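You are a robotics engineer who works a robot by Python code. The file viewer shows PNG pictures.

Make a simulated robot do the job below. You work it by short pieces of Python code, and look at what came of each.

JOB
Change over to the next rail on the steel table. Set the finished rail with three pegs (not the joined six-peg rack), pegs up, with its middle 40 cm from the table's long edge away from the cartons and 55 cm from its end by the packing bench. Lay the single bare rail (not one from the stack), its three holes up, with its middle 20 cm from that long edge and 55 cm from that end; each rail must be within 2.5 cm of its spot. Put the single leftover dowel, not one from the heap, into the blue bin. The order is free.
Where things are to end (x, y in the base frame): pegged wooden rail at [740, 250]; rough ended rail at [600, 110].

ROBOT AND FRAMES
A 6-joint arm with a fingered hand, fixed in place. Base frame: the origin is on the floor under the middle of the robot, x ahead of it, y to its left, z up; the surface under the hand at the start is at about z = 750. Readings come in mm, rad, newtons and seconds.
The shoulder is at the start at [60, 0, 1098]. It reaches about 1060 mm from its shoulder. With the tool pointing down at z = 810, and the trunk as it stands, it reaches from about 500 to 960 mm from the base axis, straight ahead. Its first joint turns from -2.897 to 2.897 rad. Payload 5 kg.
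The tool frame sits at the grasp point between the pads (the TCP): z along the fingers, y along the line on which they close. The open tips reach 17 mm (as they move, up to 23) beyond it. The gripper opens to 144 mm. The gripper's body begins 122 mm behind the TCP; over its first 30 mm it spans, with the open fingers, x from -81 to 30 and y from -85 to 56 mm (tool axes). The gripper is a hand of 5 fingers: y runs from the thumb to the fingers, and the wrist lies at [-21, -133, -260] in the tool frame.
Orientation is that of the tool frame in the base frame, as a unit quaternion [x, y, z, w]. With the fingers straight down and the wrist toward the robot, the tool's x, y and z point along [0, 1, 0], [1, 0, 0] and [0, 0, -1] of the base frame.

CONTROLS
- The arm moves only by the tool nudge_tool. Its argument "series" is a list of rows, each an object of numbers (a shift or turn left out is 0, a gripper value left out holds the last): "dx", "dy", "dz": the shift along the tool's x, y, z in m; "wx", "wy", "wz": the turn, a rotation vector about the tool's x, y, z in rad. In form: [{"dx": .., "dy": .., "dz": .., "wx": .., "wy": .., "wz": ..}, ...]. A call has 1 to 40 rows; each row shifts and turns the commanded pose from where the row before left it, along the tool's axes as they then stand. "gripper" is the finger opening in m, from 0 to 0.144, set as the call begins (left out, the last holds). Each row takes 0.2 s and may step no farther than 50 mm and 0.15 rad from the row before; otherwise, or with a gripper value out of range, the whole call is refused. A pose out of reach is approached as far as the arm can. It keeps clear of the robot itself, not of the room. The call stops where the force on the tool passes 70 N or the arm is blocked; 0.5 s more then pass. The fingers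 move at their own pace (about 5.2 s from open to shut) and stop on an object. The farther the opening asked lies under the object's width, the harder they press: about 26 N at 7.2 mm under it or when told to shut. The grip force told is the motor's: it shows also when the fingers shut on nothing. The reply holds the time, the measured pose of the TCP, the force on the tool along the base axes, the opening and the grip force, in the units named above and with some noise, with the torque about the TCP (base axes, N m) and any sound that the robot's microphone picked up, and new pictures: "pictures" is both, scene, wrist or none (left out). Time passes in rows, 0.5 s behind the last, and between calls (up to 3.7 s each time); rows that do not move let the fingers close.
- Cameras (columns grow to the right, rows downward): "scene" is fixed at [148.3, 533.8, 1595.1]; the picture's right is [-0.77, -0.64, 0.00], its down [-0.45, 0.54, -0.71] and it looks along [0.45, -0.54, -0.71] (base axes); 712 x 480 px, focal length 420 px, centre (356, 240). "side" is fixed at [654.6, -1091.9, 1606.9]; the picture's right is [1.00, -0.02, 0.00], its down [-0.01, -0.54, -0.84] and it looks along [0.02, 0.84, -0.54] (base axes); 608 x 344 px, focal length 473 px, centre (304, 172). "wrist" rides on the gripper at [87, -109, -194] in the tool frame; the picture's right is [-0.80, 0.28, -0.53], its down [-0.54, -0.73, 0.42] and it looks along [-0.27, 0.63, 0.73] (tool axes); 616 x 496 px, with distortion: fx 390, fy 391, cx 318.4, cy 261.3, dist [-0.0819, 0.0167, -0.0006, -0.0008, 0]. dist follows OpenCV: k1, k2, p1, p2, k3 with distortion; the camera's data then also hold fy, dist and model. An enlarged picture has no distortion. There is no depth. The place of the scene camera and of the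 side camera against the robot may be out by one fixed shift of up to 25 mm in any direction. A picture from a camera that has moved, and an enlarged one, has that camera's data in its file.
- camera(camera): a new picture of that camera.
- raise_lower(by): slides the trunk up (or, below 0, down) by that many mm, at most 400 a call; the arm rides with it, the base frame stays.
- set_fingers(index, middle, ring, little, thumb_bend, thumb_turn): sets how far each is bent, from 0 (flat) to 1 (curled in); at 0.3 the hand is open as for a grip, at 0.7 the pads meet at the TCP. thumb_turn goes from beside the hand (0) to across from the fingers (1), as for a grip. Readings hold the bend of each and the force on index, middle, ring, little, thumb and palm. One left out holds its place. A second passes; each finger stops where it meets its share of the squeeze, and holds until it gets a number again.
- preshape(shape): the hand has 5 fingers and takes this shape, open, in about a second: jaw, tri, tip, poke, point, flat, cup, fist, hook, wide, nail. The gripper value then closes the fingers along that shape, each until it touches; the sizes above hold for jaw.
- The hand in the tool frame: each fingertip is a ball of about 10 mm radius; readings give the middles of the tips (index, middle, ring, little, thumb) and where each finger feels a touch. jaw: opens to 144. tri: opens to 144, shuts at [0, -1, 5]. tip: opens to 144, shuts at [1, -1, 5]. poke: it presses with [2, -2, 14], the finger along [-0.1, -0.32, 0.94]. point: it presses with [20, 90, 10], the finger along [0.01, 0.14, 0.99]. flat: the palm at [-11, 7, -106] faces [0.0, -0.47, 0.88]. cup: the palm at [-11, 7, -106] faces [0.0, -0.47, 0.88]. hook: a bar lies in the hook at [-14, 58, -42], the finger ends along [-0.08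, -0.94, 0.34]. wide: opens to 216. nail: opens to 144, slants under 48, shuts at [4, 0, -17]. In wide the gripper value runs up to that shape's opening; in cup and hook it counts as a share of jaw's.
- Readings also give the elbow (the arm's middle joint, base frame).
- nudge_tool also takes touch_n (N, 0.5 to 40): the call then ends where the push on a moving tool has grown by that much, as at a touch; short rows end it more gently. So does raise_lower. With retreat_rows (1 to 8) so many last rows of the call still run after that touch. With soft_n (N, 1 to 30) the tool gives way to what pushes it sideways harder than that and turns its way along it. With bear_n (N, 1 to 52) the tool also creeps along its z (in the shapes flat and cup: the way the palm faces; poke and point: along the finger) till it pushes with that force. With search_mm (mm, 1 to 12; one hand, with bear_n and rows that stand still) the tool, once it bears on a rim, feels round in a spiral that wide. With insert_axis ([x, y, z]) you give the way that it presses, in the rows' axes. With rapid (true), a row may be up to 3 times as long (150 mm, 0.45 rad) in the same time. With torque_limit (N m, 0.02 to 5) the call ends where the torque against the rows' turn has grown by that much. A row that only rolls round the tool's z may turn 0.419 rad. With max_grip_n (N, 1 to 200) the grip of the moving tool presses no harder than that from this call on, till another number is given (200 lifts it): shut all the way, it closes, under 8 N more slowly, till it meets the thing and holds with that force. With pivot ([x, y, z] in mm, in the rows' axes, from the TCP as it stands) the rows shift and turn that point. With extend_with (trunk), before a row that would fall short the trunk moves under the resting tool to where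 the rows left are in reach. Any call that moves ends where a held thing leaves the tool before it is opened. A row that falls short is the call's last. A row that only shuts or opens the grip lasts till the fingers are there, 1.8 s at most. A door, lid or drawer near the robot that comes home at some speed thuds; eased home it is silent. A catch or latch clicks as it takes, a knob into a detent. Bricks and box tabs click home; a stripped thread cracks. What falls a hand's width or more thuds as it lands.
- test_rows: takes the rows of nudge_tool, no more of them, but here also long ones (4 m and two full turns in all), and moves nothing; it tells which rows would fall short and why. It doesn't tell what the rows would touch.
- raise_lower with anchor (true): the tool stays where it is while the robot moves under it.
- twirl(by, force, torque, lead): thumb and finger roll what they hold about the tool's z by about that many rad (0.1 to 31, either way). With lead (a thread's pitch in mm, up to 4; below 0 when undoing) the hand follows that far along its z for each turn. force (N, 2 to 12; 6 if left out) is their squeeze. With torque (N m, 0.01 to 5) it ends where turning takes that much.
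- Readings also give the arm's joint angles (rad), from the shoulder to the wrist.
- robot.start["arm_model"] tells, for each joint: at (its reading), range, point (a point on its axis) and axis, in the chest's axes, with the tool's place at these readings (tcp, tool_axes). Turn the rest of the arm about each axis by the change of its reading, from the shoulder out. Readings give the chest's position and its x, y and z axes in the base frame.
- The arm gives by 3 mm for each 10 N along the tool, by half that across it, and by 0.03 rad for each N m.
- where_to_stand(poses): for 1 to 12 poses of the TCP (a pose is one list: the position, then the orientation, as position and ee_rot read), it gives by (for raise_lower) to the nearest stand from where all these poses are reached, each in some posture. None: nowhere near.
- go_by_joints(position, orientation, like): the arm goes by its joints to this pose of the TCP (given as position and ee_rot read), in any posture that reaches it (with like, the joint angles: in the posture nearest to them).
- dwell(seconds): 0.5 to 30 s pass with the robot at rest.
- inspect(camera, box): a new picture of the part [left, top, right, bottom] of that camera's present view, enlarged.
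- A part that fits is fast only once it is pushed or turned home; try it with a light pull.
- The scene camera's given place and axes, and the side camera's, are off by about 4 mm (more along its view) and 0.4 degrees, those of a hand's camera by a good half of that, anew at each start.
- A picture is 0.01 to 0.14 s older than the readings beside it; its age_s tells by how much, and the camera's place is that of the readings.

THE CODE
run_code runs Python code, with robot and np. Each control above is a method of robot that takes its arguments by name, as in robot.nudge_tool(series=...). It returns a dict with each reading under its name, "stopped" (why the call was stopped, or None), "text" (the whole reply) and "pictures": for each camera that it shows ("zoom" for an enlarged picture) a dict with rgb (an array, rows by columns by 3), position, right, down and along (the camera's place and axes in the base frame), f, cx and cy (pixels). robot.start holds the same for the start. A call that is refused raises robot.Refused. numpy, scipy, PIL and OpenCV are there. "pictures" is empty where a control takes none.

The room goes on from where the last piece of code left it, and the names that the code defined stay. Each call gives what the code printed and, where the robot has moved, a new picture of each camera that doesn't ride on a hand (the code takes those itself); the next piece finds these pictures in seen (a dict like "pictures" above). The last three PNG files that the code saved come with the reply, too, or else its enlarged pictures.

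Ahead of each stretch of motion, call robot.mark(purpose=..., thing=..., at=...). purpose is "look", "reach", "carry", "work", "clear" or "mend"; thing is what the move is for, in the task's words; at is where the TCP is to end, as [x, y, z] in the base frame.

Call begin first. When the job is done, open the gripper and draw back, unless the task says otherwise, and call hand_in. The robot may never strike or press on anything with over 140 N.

Request:
begin()

```text
The code runs in /workdir/runs/start0.
t: 0.0
position: [473.6, -43.3, 1122.5]
ee_rot: [0.707, 0.707, 0.0, -0.001]
force: [0.2, -0.7, 0.3]
ft_torque: [-0.02, 0.01, 0.02]
finger_gap: 143.8
grip_force: 0.1
shape: jaw
bend: [0.3, 0.3, 0.3, 0.3, 0.3, 0.97]
finger forces: [0.0, 0.1, 0.0, 0.1, 0.0, 0.1]
fingertips: [[8.8, 80.5, 4.9], [-16.1, 82.2, 7.3], [-38.7, 83.5, -0.4], [-61.0, 79.6, -25.6], [-0.3, -83.3, 2.7]]
joint angles: [0.23, -0.459, 0.0, 2.246, -0.016, 0.853, -0.564]
elbow: [-57.2, 28.7, 1429.8]
trunk travel left (down, up): [-507.0, 83.0]
chest position: [0.7, -0.1, 1097.1]
chest axes: [[1.0, 0.0004, -0.0001], [-0.0004, 1.0, -0.0003], [0.0001, 0.0003, 1.0]]
at 0 s; pictures: scene, side
```

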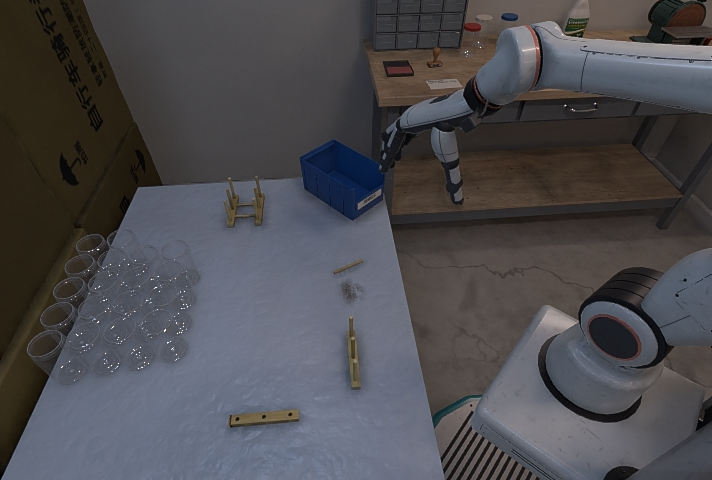

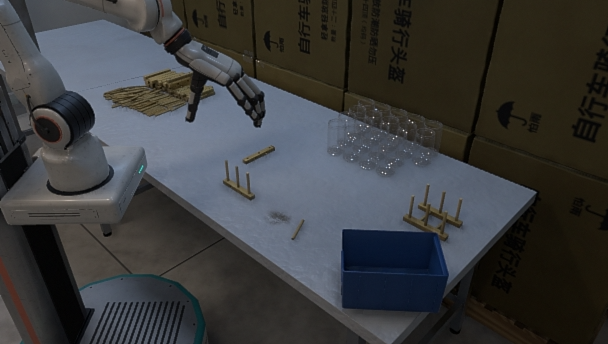

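```python
import json
from PIL import Image
print(robot.start.keys())
print(robot.start['arm_model'])
P=robot.start['pictures']
for k,v in P.items():
    print(k,{a:b for a,b in v.items() if a!='rgb'})
z1=robot.inspect(camera='scene',box=[310,300,400,400])
z2=robot.inspect(camera='scene',box=[215,385,315,450])
z3=robot.inspect(camera='scene',box=[310,240,390,310])
print(z1['text'])
print({a:b for a,b in z1['pictures']['zoom'].items() if a!='rgb'})
```

```text
dict_keys(['stopped', 'text', 't', 'position', 'ee_rot', 'force', 'ft_torque', 'finger_gap', 'grip_force', 'shape', 'bend', 'finger forces', 'fingertips', 'joint angles', 'elbow', 'trunk travel left (down, up)', 'chest position', 'chest axes', 'pictures', 'arm_model'])
{'at': [0.23003, -0.45885, 0.0, 2.24537, -0.01658, 0.85312, -0.56357], 'range': [[-2.86234, 2.86234], [-1.46608, 2.05949], [0.0, 0.0], [0.03491, 2.56563], [-2.86234, 2.86234], [-2.86234, 2.86234], [-3.00197, 3.00197]], 'point': [[59.9, -0.3, -171.4], [59.8, -0.4, 0.3], [14.1, 10.3, 95.4], [-58.6, 27.3, 334.7], [74.4, -3.9, 344.9], [339.8, -66.0, 285.2], [381.9, -66.0, 229.3]], 'axis': [[0.0001, 0.0003, -1.0], [0.2281, 0.9736, 0.0004], [0.0, 0.0, 0.0], [0.2281, 0.9736, 0.0004], [0.9511, -0.2227, -0.214], [0.6702, 0.7323, -0.1207], [0.602, 0.0005, -0.7985]], 'slides': [False, False, False, False, False, False, False], 'tcp': [473.1, -44.6, 25.0], 'tool_axes': [[-0.0003, 1.0, 0.0004], [1.0, 0.0003, 0.0002], [0.0002, 0.0004, -1.0]]}
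scene {'position': array([ 148.3,  533.8, 1595.1]), 'right': array([-0.7679, -0.6406,  0.    ]), 'down': array([-0.4536,  0.5437, -0.7062]), 'along': array([ 0.4524, -0.5422, -0.7081]), 'f': 420.3, 'cx': 356.0, 'cy': 240.0, 'age_s': 0.05}
wrist {'position': array([ 365.5,   45.3, 1315.2]), 'right': array([ 0.2845, -0.7962,  0.534 ]), 'down': array([-0.7257, -0.5428, -0.4227]), 'along': array([ 0.6264, -0.2673, -0.7322]), 'f': 390.0, 'cx': 318.4, 'cy': 261.3, 'fy': 391.0, 'dist': array([-0.0819,  0.0167, -0.0006, -0.0008,  0.    ]), 'model': 'radial', 'age_s': 0.035}
side {'position': array([  654.6, -1091.9,  1606.9]), 'right': array([ 0.9998, -0.019 ,  0.    ]), 'down': array([-0.0102, -0.5358, -0.8443]), 'along': array([ 0.016 ,  0.8442, -0.5359]), 'f': 472.6, 'cx': 304.0, 'cy': 172.0, 'age_s': 0.045}
4.80 times; it has an f, cx and cy of its own
{'position': array([ 148.3,  533.8, 1595.1]), 'right': array([-0.7679, -0.6406,  0.    ]), 'down': array([-0.4536,  0.5437, -0.7062]), 'along': array([ 0.4524, -0.5422, -0.7081]), 'f': 2017.6, 'cx': 360.8, 'cy': -288.0, 'age_s': 0.05}
at 0 s; pictures: 002_zoom.png, 003_zoom.png, 004_zoom.png
```

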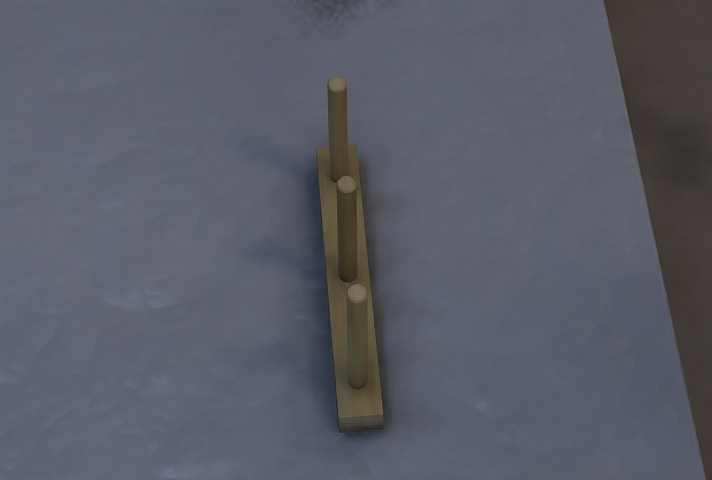

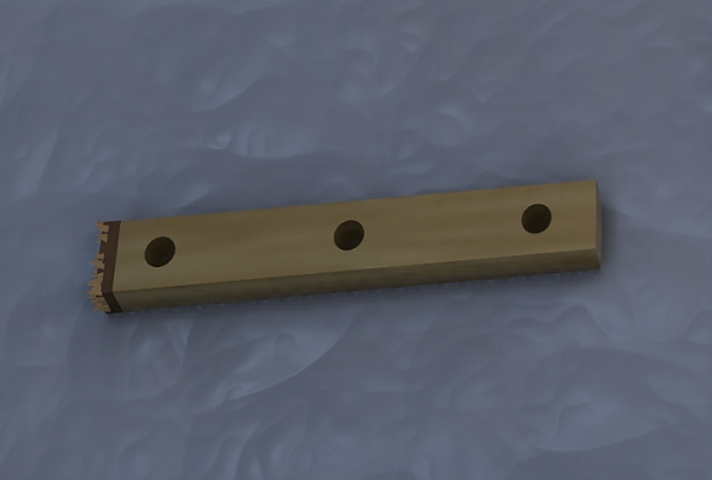

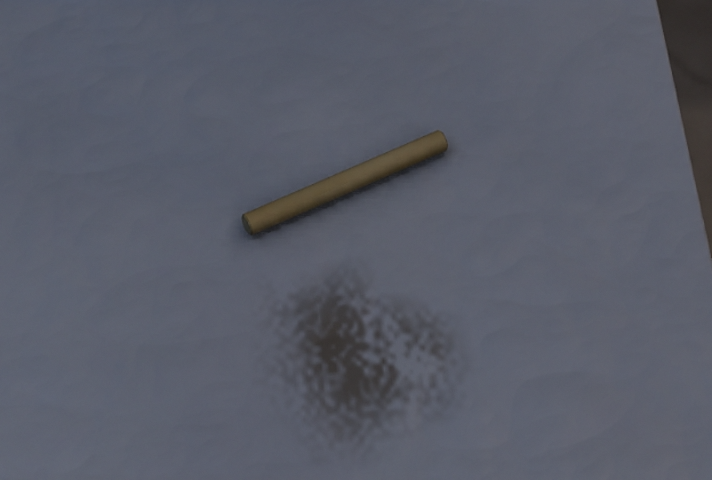

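```python
s1=robot.inspect(camera='side',box=[205,150,285,205])
s2=robot.inspect(camera='side',box=[225,135,295,175])
s3=robot.inspect(camera='side',box=[260,205,330,245])
Z={k:v['pictures']['zoom'] for k,v in dict(z1=z1,z2=z2,z3=z3,s1=s1,s2=s2,s3=s3).items()}
for k,v in Z.items(): print(k,v['f'],v['cx'],v['cy'],v['rgb'].shape)
```

```text
z1 2017.6 360.8 -288.0 (480, 712, 3)
z2 2992.8 1003.9 -1023.8 (480, 712, 3)
z3 2882.3 397.1 -0.0 (480, 712, 3)
s1 2955.7 673.0 137.6 (344, 608, 3)
s2 4064.1 682.4 318.2 (344, 608, 3)
s3 4064.1 381.4 -283.8 (344, 608, 3)
at 0 s; pictures: 005_zoom.png, 006_zoom.png, 007_zoom.png
```

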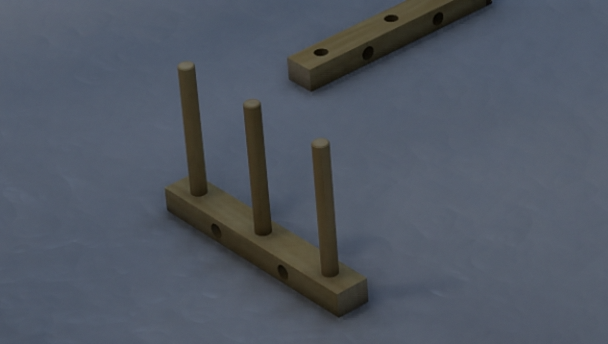

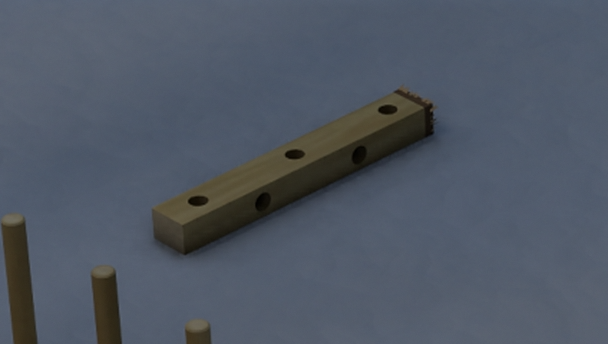

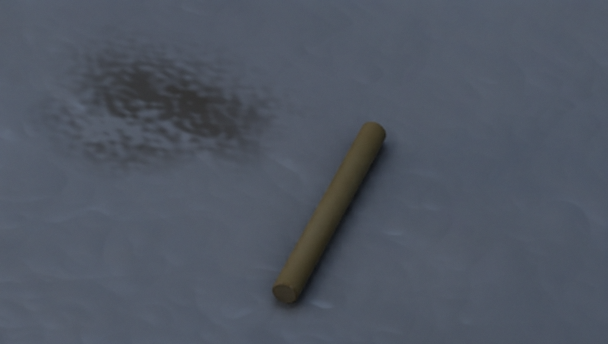

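```python
w=robot.camera(camera='wrist')['pictures']['wrist']; W0=w
Image.fromarray(w['rgb']).resize((1232,992),Image.LANCZOS).save('w0.png')
Image.fromarray(P['scene']['rgb']).resize((1424,960),Image.LANCZOS).save('sc0.png')
Image.fromarray(P['side']['rgb']).resize((1216,688),Image.LANCZOS).save('si0.png')
```

```text
at 0 s; pictures: w0.png, sc0.png, si0.png
```

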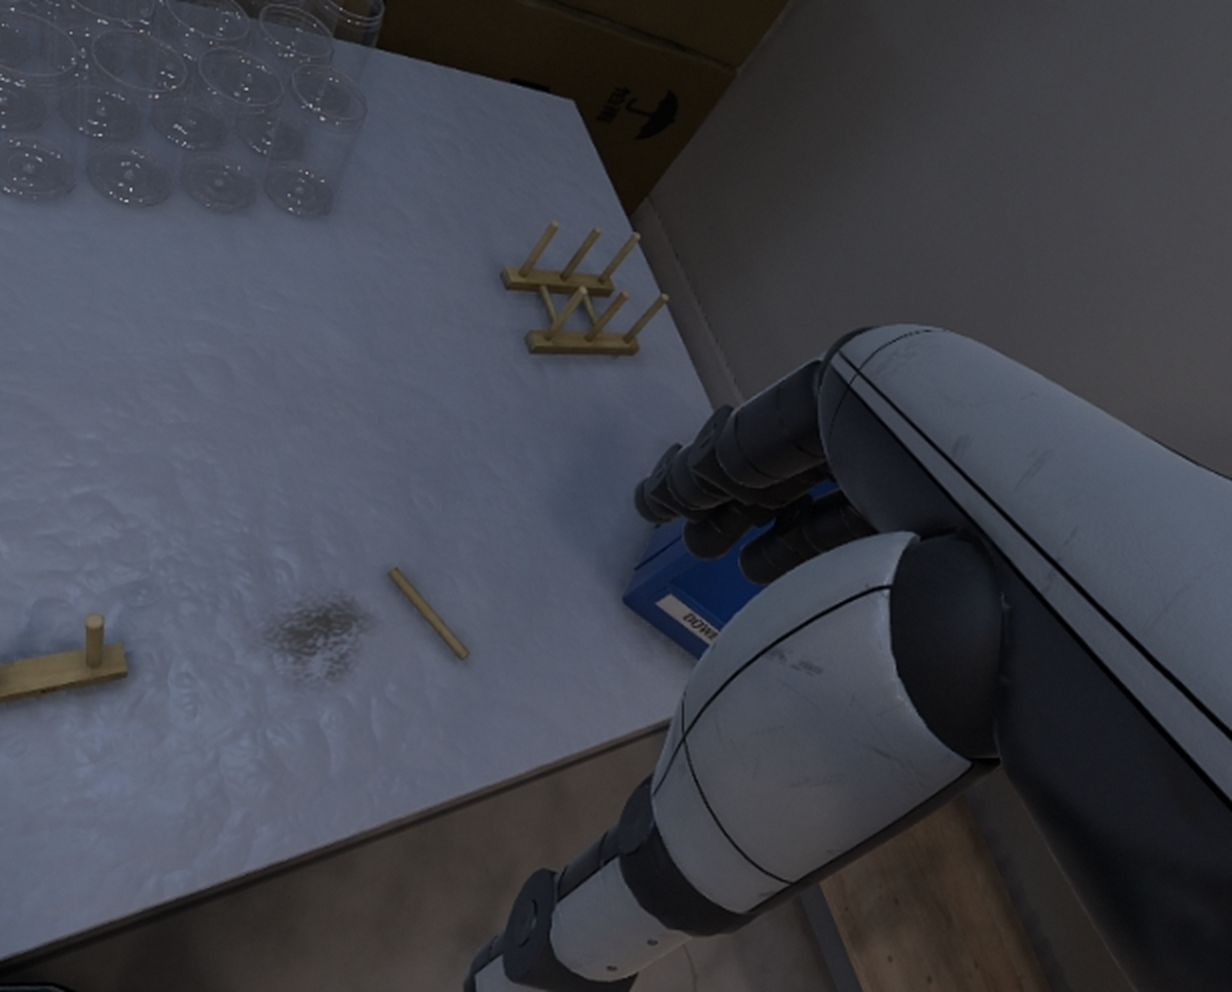

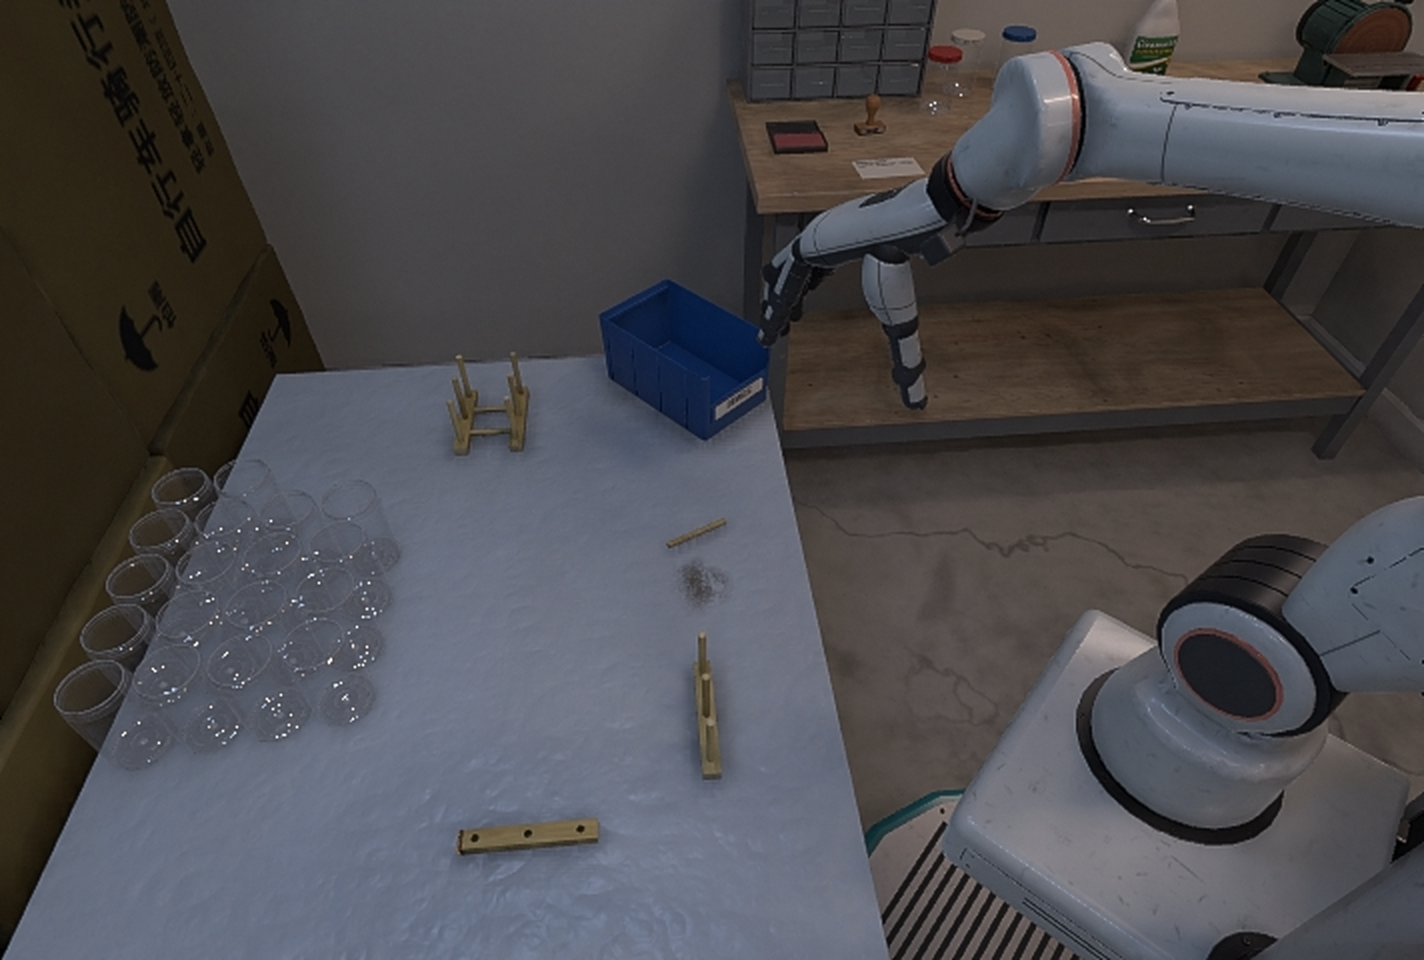

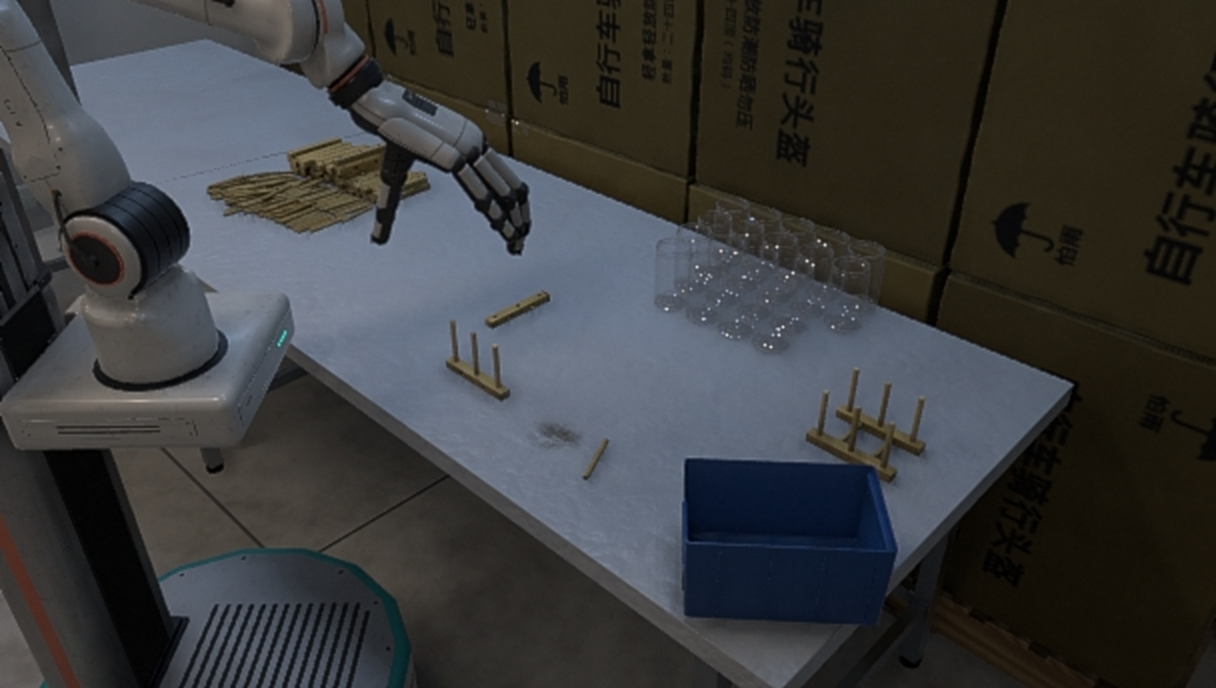

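```python
Z['w1']=robot.inspect(camera='wrist',box=[170,270,260,345])['pictures']['zoom']
Z['w2']=robot.inspect(camera='wrist',box=[0,290,90,365])['pictures']['zoom']
Z['w3']=robot.inspect(camera='wrist',box=[240,100,345,185])['pictures']['zoom']
for k in ['w1','w2','w3']: print({a:b for a,b in Z[k].items() if a!='rgb'})
```

```text
{'position': array([ 365.5,   45.3, 1315.2]), 'right': array([ 0.2845, -0.7962,  0.534 ]), 'down': array([-0.7257, -0.5428, -0.4227]), 'along': array([ 0.6264, -0.2673, -0.7322]), 'f': 2564.7, 'cx': 995.3, 'cy': -57.2, 'age_s': 0.035}
{'position': array([ 365.5,   45.3, 1315.2]), 'right': array([ 0.2845, -0.7962,  0.534 ]), 'down': array([-0.7257, -0.5428, -0.4227]), 'along': array([ 0.6264, -0.2673, -0.7322]), 'f': 2353.4, 'cx': 2031.4, 'cy': -169.8, 'age_s': 0.035}
{'position': array([ 365.5,   45.3, 1315.2]), 'right': array([ 0.2845, -0.7962,  0.534 ]), 'down': array([-0.7257, -0.5428, -0.4227]), 'along': array([ 0.6264, -0.2673, -0.7322]), 'f': 2239.7, 'cx': 458.9, 'cy': 938.5, 'age_s': 0.035}
at 0 s; pictures: 009_zoom.png, 010_zoom.png, 011_zoom.png
```

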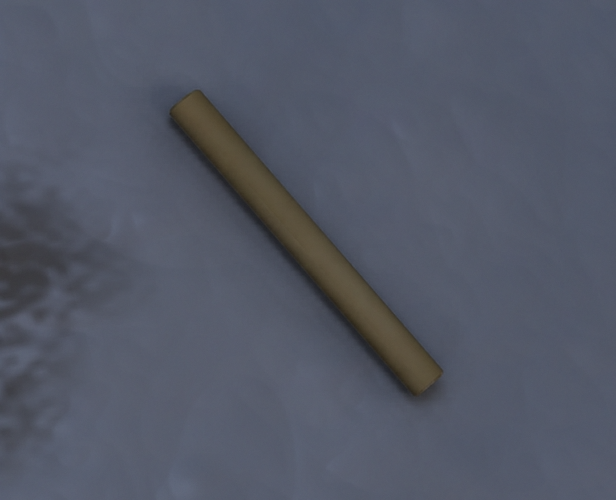

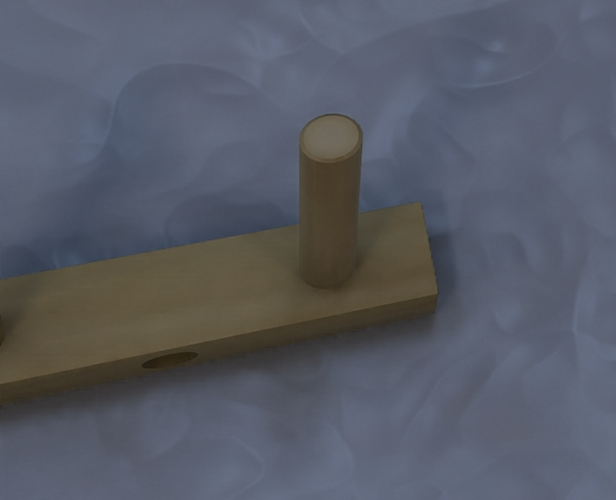

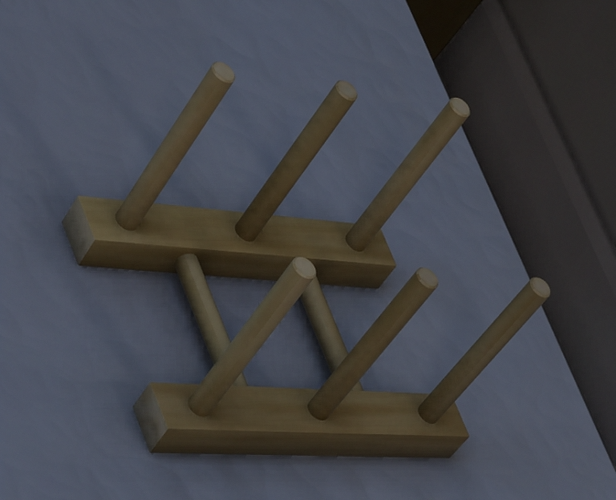

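```python
Z['z4']=robot.inspect(camera='scene',box=[200,170,290,235])['pictures']['zoom']
Z['s4']=robot.inspect(camera='side',box=[385,180,485,245])['pictures']['zoom']
Z['z5']=robot.inspect(camera='scene',box=[285,130,405,225])['pictures']['zoom']
```

```text
at 0 s; pictures: 012_zoom.png, 013_zoom.png, 014_zoom.png
```

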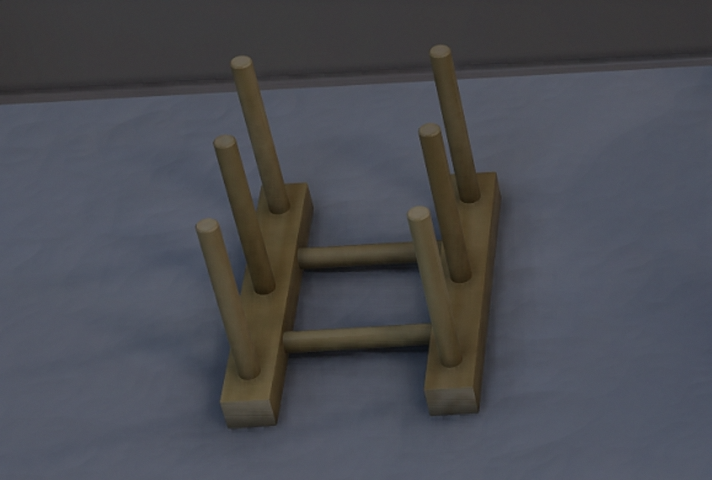

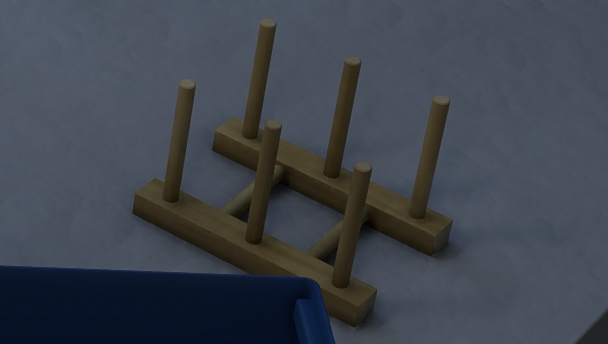

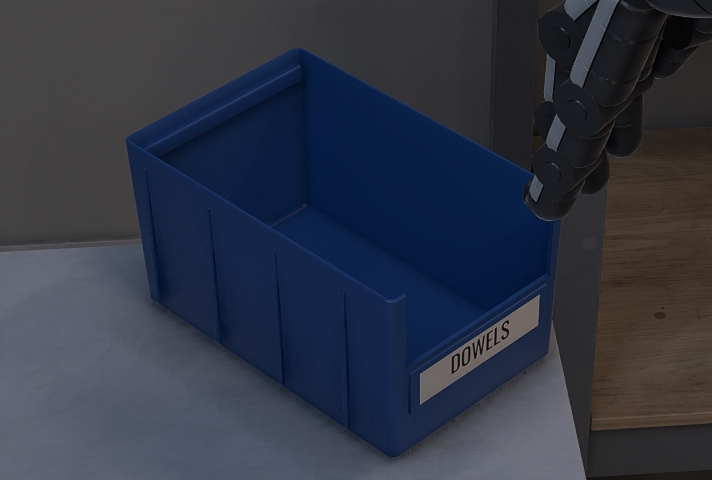

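```python
import cv2
from scipy.spatial.transform import Rotation as Rot
from scipy.optimize import least_squares
np.set_printoptions(precision=1,suppress=True)
def ray(c,u,v):
    if 'dist' in c:
        K=np.array([[c['f'],0,c['cx']],[0,c['fy'],c['cy']],[0,0,1.]])
        x,y=cv2.undistortPoints(np.array([[[u,v]]],float),K,np.array(c['dist']))[0,0]
    else: x=(u-c['cx'])/c['f']; y=(v-c['cy'])/c['f']
    d=x*np.array(c['right'])+y*np.array(c['down'])+np.array(c['along'])
    return np.array(c['position'],float),d/np.linalg.norm(d)
def onz(c,u,v,z):
    o,d=ray(c,u,v); return o+d*(z-o[2])/d[2]
def tri(rays):
    A=np.zeros((3,3));b=np.zeros(3)
    for o,d in rays:
        M=np.eye(3)-np.outer(d,d);A+=M;b+=M@o
    p=np.linalg.solve(A,b)
    return p,np.array([np.linalg.norm(np.cross(p-o,d)) for o,d in rays])
def proj(c,p):
    q=np.array(p,float)-c['position']; x,y,z=q@c['right'],q@c['down'],q@c['along']
    x/=z;y/=z
    if 'dist' in c:
        k1,k2,p1,p2,k3=c['dist'];r2=x*x+y*y;s=1+k1*r2+k2*r2*r2
        x,y=x*s+2*p1*x*y+p2*(r2+2*x*x),y*s+p1*(r2+2*y*y)+2*p2*x*y
    return np.array([c['cx']+c['f']*x,c['cy']+c.get('fy',c['f'])*y])
obs={
 'peg_a':[('z1',337,84),('s1',320.5,143.5),('w2',331,137)],
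 'peg_b':[('z1',346,184),('s1',252,103.5)],
 'peg_c':[('z1',357,292.5),('s1',186.5,65.5)],
 'pr_c1':[('z1',317,149),('s1',367,278),('w2',421,203)],
 'pr_c2':[('z1',356,146),('s1',338,294),('w2',437.5,294)],
 'pr_c3':[('z1',383,414),('s1',165,187)],
 'pr_b2':[('s1',339,317),('w2',436,311)],
 'h1':[('z2',536.5,218),('s2',198,201)],
 'h2':[('z2',348.5,235),('s2',295,154)],
 'h3':[('z2',160,252),('s2',387.5,109.5)],
 'br_c1':[('z2',596,180),('s2',183,225)],
 'br_c2':[('z2',597,249),('s2',152,208)],
 'dw_far':[('z3',248,224),('s3',374,132),('w1',186,103)],
 'dw_near':[('z3',443,141),('s3',284.5,293),('w1',428,382)],
 'r1':[('z4',208,226),('s4',268,22),('w3',222,73)],
 'r2':[('z4',224,142),('s4',352,61),('w3',345.5,90)],
 'r3':[('z4',241.5,63),('s4',441,100),('w3',459,107)],
 'r4':[('z4',418.5,214),('s4',187,84),('w3',304,268)],
 'r5':[('z4',429.5,130),('s4',273,124),('w3',426.5,277)],
 'r6':[('z4',440.5,51),('s4',363,166),('w3',540,287)],
}
for k,o in obs.items():
    r=[ray(Z[c],u,v) for c,u,v in o]
    print(k,*tri(r[:2]), *(tri(r) if len(r)>2 else ()))
print(onz(Z['w1'],186,103,755),onz(Z['w1'],428,382,755),onz(Z['w2'],436,311,750))
```

```text
peg_a [500.4 135.2 824.6] [4.6 4.6] [500.3 139.4 825.4] [6.7 4.2 5. ]
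peg_b [463.1 172.8 825.1] [4.4 4.4]
peg_c [425.8 209.9 825.5] [4.4 4.4]
pr_c1 [518.8 130.2 746.9] [5. 5.] [518.8 134.  747.4] [6.9 4.5 4.7]
pr_c2 [505.2 116.7 746.9] [5. 5.] [505.  120.4 747.2] [6.7 4.6 4.5]
pr_c3 [406.9 215.  748. ] [4.5 4.5]
pr_b2 [508.  125.9 728. ] [0.6 0.6]
h1 [478.  351.6 748.1] [4.6 4.6]
h2 [515.5 388.9 748.1] [4.8 4.8]
h3 [552.8 425.9 748. ] [4.9 4.9]
br_c1 [473.1 333.1 747.7] [4.8 4.8]
br_c2 [459.1 346.8 747.7] [4.9 4.9]
dw_far [668.3   8.6 736.3] [5.2 5.2] [669.2  11.1 736.7] [7.1 3.8 4. ]
dw_near [637.6 -74.3 735.8] [5.2 5.2] [638.6 -72.5 736. ] [6.8 3.8 3.3]
r1 [1039.4   59.9  823.9] [6. 6.] [1040.6   62.4  826.6] [9.3 3.5 6.8]
r2 [1077.    22.5  823.2] [5.5 5.5] [1078.2   24.7  826.2] [8.9 2.8 7.1]
r3 [1114.3  -15.2  823.2] [5.9 5.9] [1115.5  -13.2  826.2] [9.2 3.1 7. ]
r4 [982.    2.6 823.4] [5.6 5.6] [983.4   4.7 826. ] [8.7 2.9 6.6]
r5 [1019.4  -34.9  823.6] [5.6 5.6] [1020.8  -32.9  826.2] [8.8 2.9 6.6]
r6 [1056.6  -72.6  823.8] [5.7 5.7] [1057.9  -70.9  826.4] [8.8 3.  6.4]
[662.4  15.1 755. ] [632.1 -66.5 755. ] [502.1 122.6 750. ]
at 0 s; pictures: none, as the robot has not moved
```

```python
st=robot.start
R0=Rot.from_quat(st['ee_rot']).as_matrix(); p0=np.array(st['position'])
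tips0=p0+np.array(st['fingertips'])@R0.T
Z['zh']=robot.inspect(camera='scene',box=[365,130,485,215])['pictures']['zoom']
Z['sh']=robot.inspect(camera='side',box=[170,75,285,140])['pictures']['zoom']
def draw(c,pts,name,rad=10,scale=2,gain=1.6):
    im=np.clip(c['rgb'].astype(float)*gain,0,255).astype(np.uint8)
    im=cv2.resize(im,None,fx=scale,fy=scale,interpolation=cv2.INTER_CUBIC)
    for p in pts:
        u=proj(c,p)*scale; z=(np.array(p)-c['position'])@c['along']
        cv2.circle(im,(int(round(u[0])),int(round(u[1]))),max(2,int(rad*c['f']/z*scale)),(255,0,0),1)
    Image.fromarray(im).save(name)
draw(Z['zh'],tips0,'a.png');draw(Z['sh'],tips0,'b.png');draw(W0,tips0,'c.png')
```

```text
at 0 s; pictures: a.png, b.png, c.png
```

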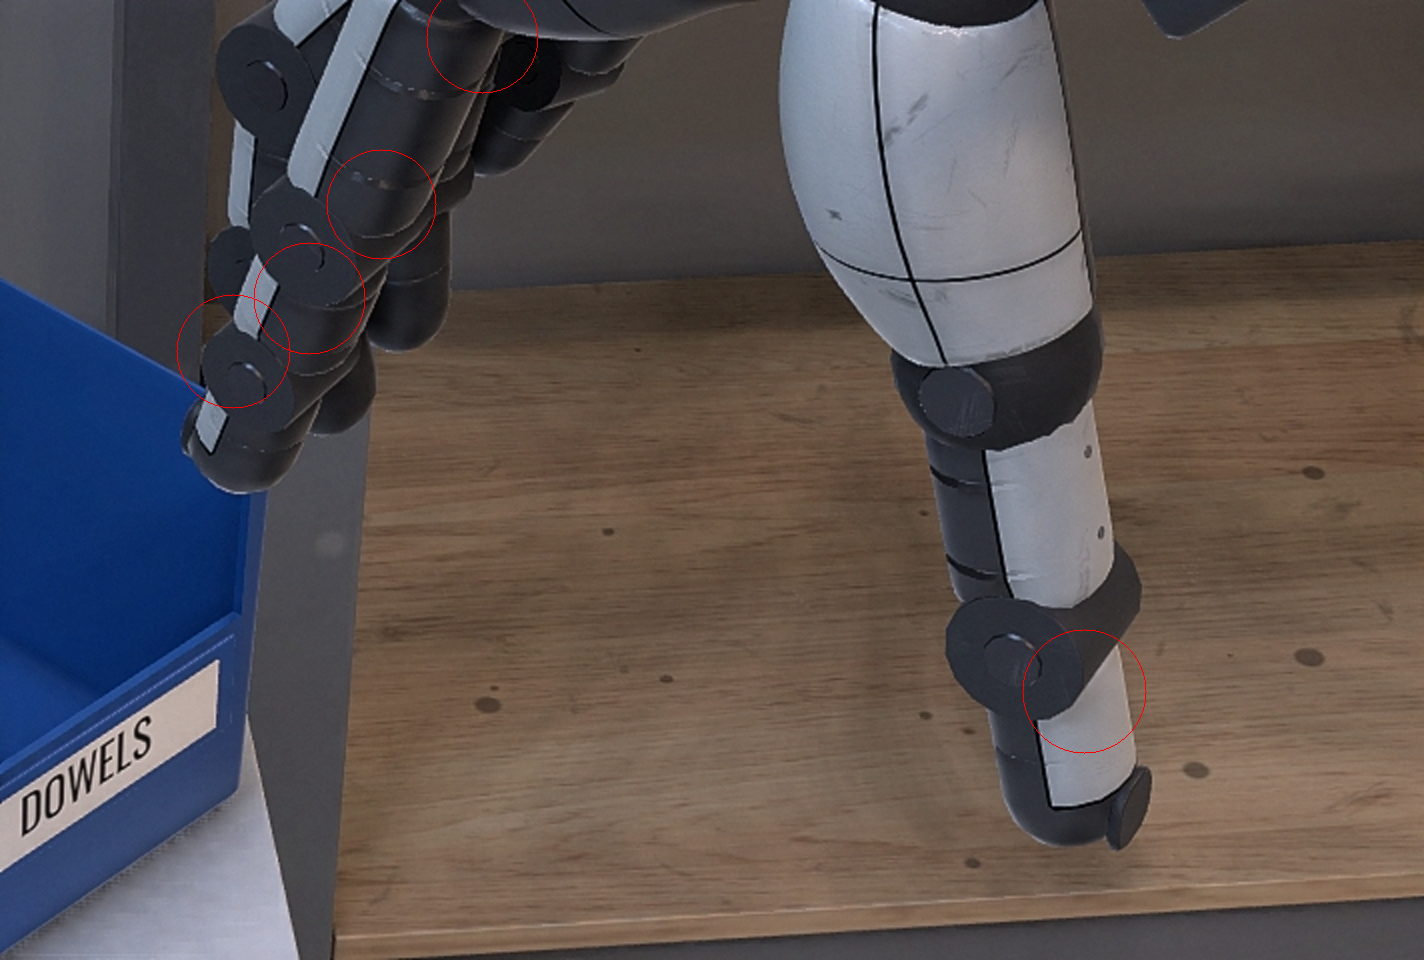

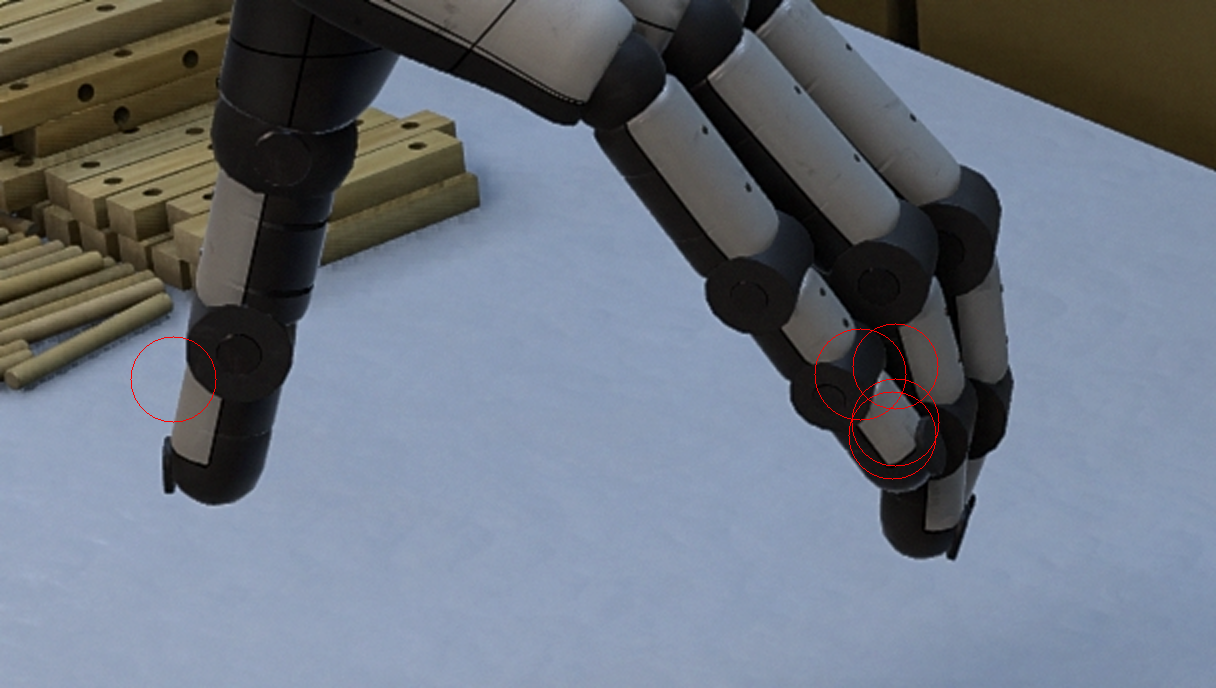

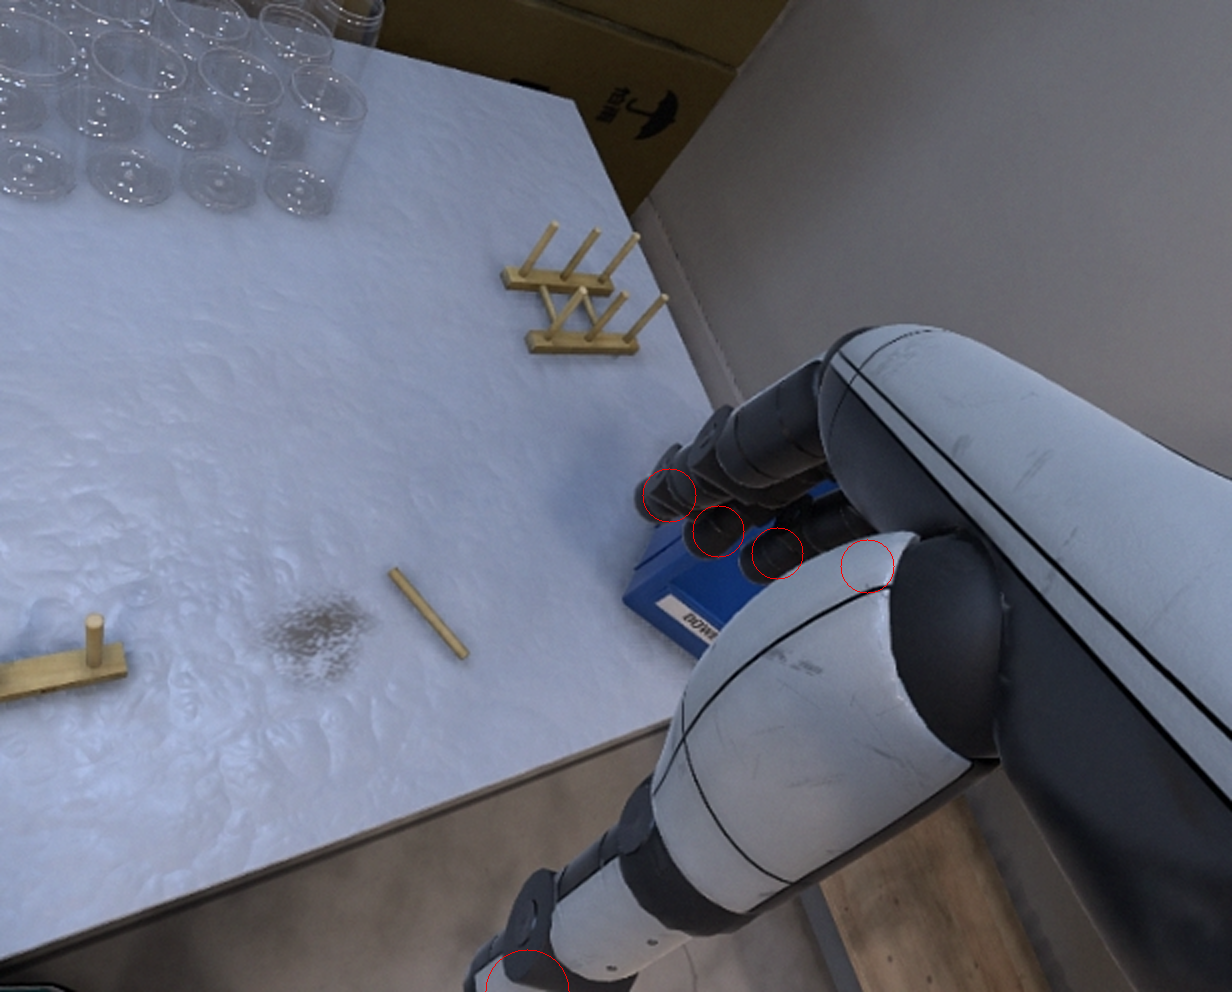

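```python
obs.pop('pr_b2',None)
obs['pr_b2']=[('s1',339,317),('w2',436,311)]
Z['W0']=W0
def kind(c):
    p=np.array(c['position'])
    if np.linalg.norm(p-P['scene']['position'])<1: return 0
    if np.linalg.norm(p-P['side']['position'])<1: return 1
    return 2
def corr(c,x=None):
    x=CAL if x is None else x
    k=kind(c); t=x[6*k:6*k+3]; r=x[6*k+3:6*k+6]
    M=np.array([c['right'],c['down'],c['along']]).T
    M2=M@Rot.from_rotvec(r).as_matrix()
    d=dict(c); d['position']=np.array(c['position'])+(t if k<2 else M@t)
    d['right'],d['down'],d['along']=M2.T
    return d
known=[(tips0[0],'zh',247/2,437/2,3),(tips0[1],'zh',322/2,383/2,3),(tips0[2],'zh',397/2,300/2,3),(tips0[4],'zh',1062/2,786/2,3),
 (tips0[4],'sh',219/2,459/2,2.5),(tips0[2],'sh',922/2,516/2,2.5),(tips0[3],'sh',893/2,449/2,4),
 (tips0[0],'W0',330,248.5,1.5),(tips0[1],'W0',354.5,266.5,1.5),(tips0[2],'W0',382.5,278.5,1.5)]
zprior={}
def bundle():
    global CAL,PT
    names=list(obs)
    x0=np.concatenate([np.zeros(18)]+[tri([ray(Z[c],u,v) for c,u,v in obs[n]])[0] for n in names])
    def res(x):
        r=[];C={k:corr(v,x) for k,v in Z.items()}
        pt={n:x[18+3*i:21+3*i] for i,n in enumerate(names)}
        for n in names:
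            for c,u,v in obs[n]:
                s=1.2 if kind(Z[c])<2 else max(1.2,Z[c]['f']*0.0012)
                r+=list((proj(C[c],pt[n])-[u,v])/s)
        for p,c,u,v,s in known: r+=list((proj(C[c],p)-[u,v])/s)
        r+=list(x[0:3]/13)+list(x[6:9]/13)+list((x[0:3]-x[6:9])/8)+list(x[3:6]/0.006)+list(x[9:12]/0.006)+list(x[12:15]/2.2)+list(x[15:18]/0.004)
        tops=[pt[n][2] for n in ['peg_a','peg_b','peg_c','r1','r2','r3','r4','r5','r6']]
        r+=list((np.array(tops)-np.mean(tops))/0.7)
        for n,(z,s) in zprior.items(): r.append((pt[n][2]-z)/s)
        return np.array(r)
    s=least_squares(res,x0,x_scale='jac')
    CAL=s.x[:18]; PT={n:s.x[18+3*i:21+3*i] for i,n in enumerate(names)}
    print('cost',s.cost,len(s.fun))
    for k in range(3): print(CAL[6*k:6*k+3],np.degrees(CAL[6*k+3:6*k+6]).round(2).tolist())
    for n in names: print(n,PT[n])
bundle()
```

```text
cost 17.326444746855703 152
[-4.4  5.1 22.6] [0.08, -0.26, 0.05]
[-5.5  3.1 20.4] [-0.12, -0.07, 0.02]
[ 2.3  0.6 -4. ] [0.27, 0.2, -0.25]
peg_a [497.3 139.1 843.2]
peg_b [459.9 176.5 843.3]
peg_c [422.5 213.7 843.5]
pr_c1 [515.9 133.9 765.3]
pr_c2 [502.2 120.4 765.2]
pr_c3 [403.6 218.8 765.9]
h1 [474.7 356.3 765.8]
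h2 [512.2 393.9 765.9]
h3 [549.5 431.3 765.8]
br_c1 [469.8 337.7 765.4]
br_c2 [455.6 351.4 765.4]
dw_far [665.7  12.8 755.2]
dw_near [635.1 -70.3 754.8]
r1 [1037.3   65.8  843.2]
r2 [1075.1   28.5  843. ]
r3 [1112.5   -9.2  843. ]
r4 [979.8   8.1 843. ]
r5 [1017.4  -29.3  843.2]
r6 [1054.7  -67.   843.3]
pr_b2 [502.4 120.2 751.5]
at 0 s; pictures: none, as the robot has not moved
```

```python
Z['s5']=robot.inspect(camera='side',box=[320,215,480,344])['pictures']['zoom']
Z['s6']=robot.inspect(camera='side',box=[440,150,560,260])['pictures']['zoom']
Z['z6']=robot.inspect(camera='scene',box=[110,160,230,240])['pictures']['zoom']
```

```text
at 0 s; pictures: 017_zoom.png, 018_zoom.png, 019_zoom.png
```

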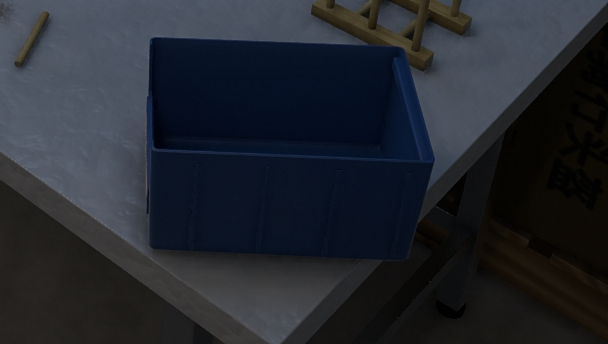

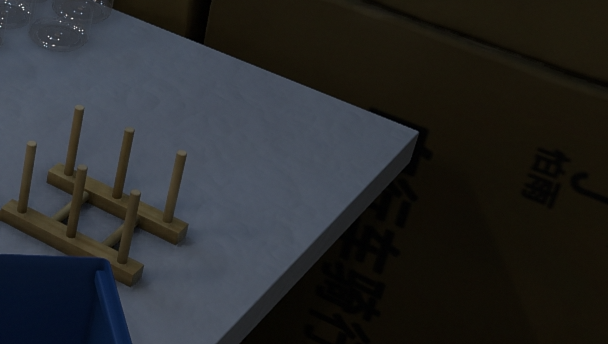

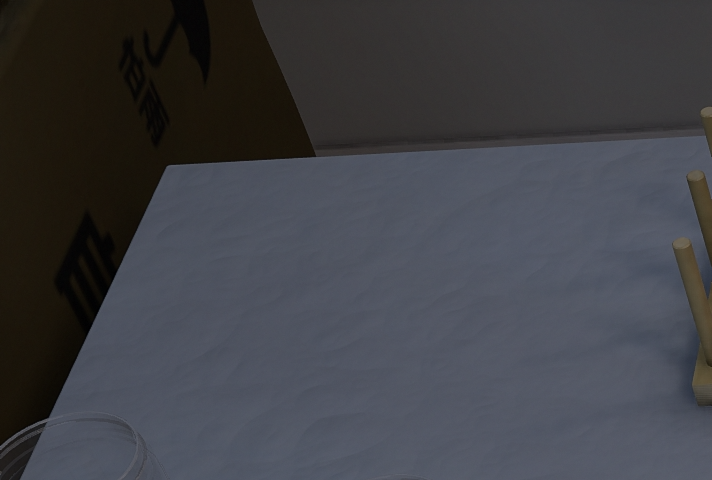

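```python
C={k:corr(v) for k,v in Z.items()}; C['scene']=corr(P['scene']); C['side']=corr(P['side'])
print('far corner',tri([ray(C['z6'],168,165),ray(C['s6'],418,131)]))
long_=np.array([onz(C['z1'],604,0,750),onz(C['z1'],705,478,750),onz(C['z3'],657,0,750),onz(C['z3'],711,260,750),onz(C['z5'],586,478,750),onz(C['z5'],553,328,750),onz(C['scene'],444,479,750),onz(C['s5'],0,152,750),onz(C['s5'],268,343,750)])
end_=np.array([onz(C['z6'],168,165,750),onz(C['z6'],700,136,750),onz(C['z4'],0,104,750),onz(C['z4'],711,66,750),onz(C['z5'],0,252,750),onz(C['z5'],140,243,750),onz(C['s6'],418,131,750),onz(C['s6'],217,343,750),onz(C['s5'],284,343,750)])
print(long_,end_)
def line(p):
    m=p[:,:2].mean(0);d=np.linalg.svd(p[:,:2]-m)[2][0];return m,d
m1,d1=line(long_);m2,d2=line(end_)
t=np.linalg.solve(np.c_[d1,-d2],m2-m1);cor=m1+t[0]*d1
if d1[1]<0:d1=-d1
if d2[1]<0:d2=-d2
print(cor,np.degrees(np.arctan2(d1[1],d1[0])),np.degrees(np.arctan2(d2[1],d2[0])))
print('pegged',cor+550*d1+400*d2,'bare',cor+550*d1+200*d2)
print('bin rim')
print(tri([ray(C['z5'],126,139),ray(C['s5'],404,47)]))
print(tri([ray(C['z5'],299,48),ray(C['s5'],434,162)]))
print(tri([ray(C['z5'],396,301),ray(C['s5'],151,38)]))
print(onz(C['s5'],151,150,865))
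print('bottom',onz(C['z5'],395,459,750),onz(C['z5'],548,357,750),onz(C['z5'],152,299,750),onz(C['s5'],150,248,750),onz(C['s5'],408,261,750), onz(C['z5'],304,207,753))
print('cups',[onz(C['scene'],u/2,v/2,750) for u,v in [(348,697),(358,645),(367,597),(377,555),(280,710),(213,725),(142,740)]])
print('heap',[onz(C['side'],u/2,v/2,750) for u,v in [(305,233),(370,208),(428,188),(210,195)]])
print('bare rail',onz(C['z2'],108,221,765.6),onz(C['z2'],102,293,765.6))
```

```text
far corner (array([1422.9,  151.8,  750.7]), array([0.2, 0.2]))
[[ 465.4  -40.6  750. ]
 [ 280.8  144.8  750. ]
 [ 619.  -194.6  750. ]
 [ 517.6  -92.3  750. ]
 [ 666.1 -241.3  750. ]
 [ 767.7 -342.1  750. ]
 [ 174.2  253.1  750. ]
 [ 617.8 -194.3  750. ]
 [ 841.9 -418.7  750. ]] [[1424.4  151.4  750. ]
 [1214.7  -57.5  750. ]
 [1288.6   15.4  750. ]
 [1059.1 -212.4  750. ]
 [1104.  -168.3  750. ]
 [1038.4 -235.9  750. ]
 [1423.2  152.4  750. ]
 [1114.8 -157.8  750. ]
 [ 855.1 -418.9  750. ]]
[ 848.7 -425. ] 134.87923880160204 45.08579422881199
pegged [743. 248.] bare [601.8 106.4]
bin rim
(array([ 992.8, -194.2,  875.1]), array([0.7, 0.7]))
(array([ 980.6, -340. ,  874.6]), array([0.3, 0.3]))
(array([ 760.4, -177.3,  875.8]), array([0.6, 0.6]))
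[ 749.6 -311.7  865. ]
bottom [ 765.  -180.9  750. ] [ 752.4 -316.7  750. ] [ 988.8 -197.6  750. ] [ 753.3 -316.5  750. ] [ 979.5 -335.6  750. ] [ 977.6 -334.6  753. ]
cups [array([800. , 420.1, 750. ]), array([853.4, 371.6, 750. ]), array([908. , 322.3, 750. ]), array([958.3, 273.1, 750. ]), array([845.3, 479.8, 750. ]), array([886.3, 538.7, 750. ]), array([929.7, 598.8, 750. ])]
heap [array([ 39.7, 736.9, 750. ]), array([152.7, 861.8, 750. ]), array([266.2, 971.4, 750. ]), array([-228.7,  941.2,  750. ])]
bare rail [567.9 435.2 765.6] [553.  449.  765.6]
at 0 s; pictures: none, as the robot has not moved
```

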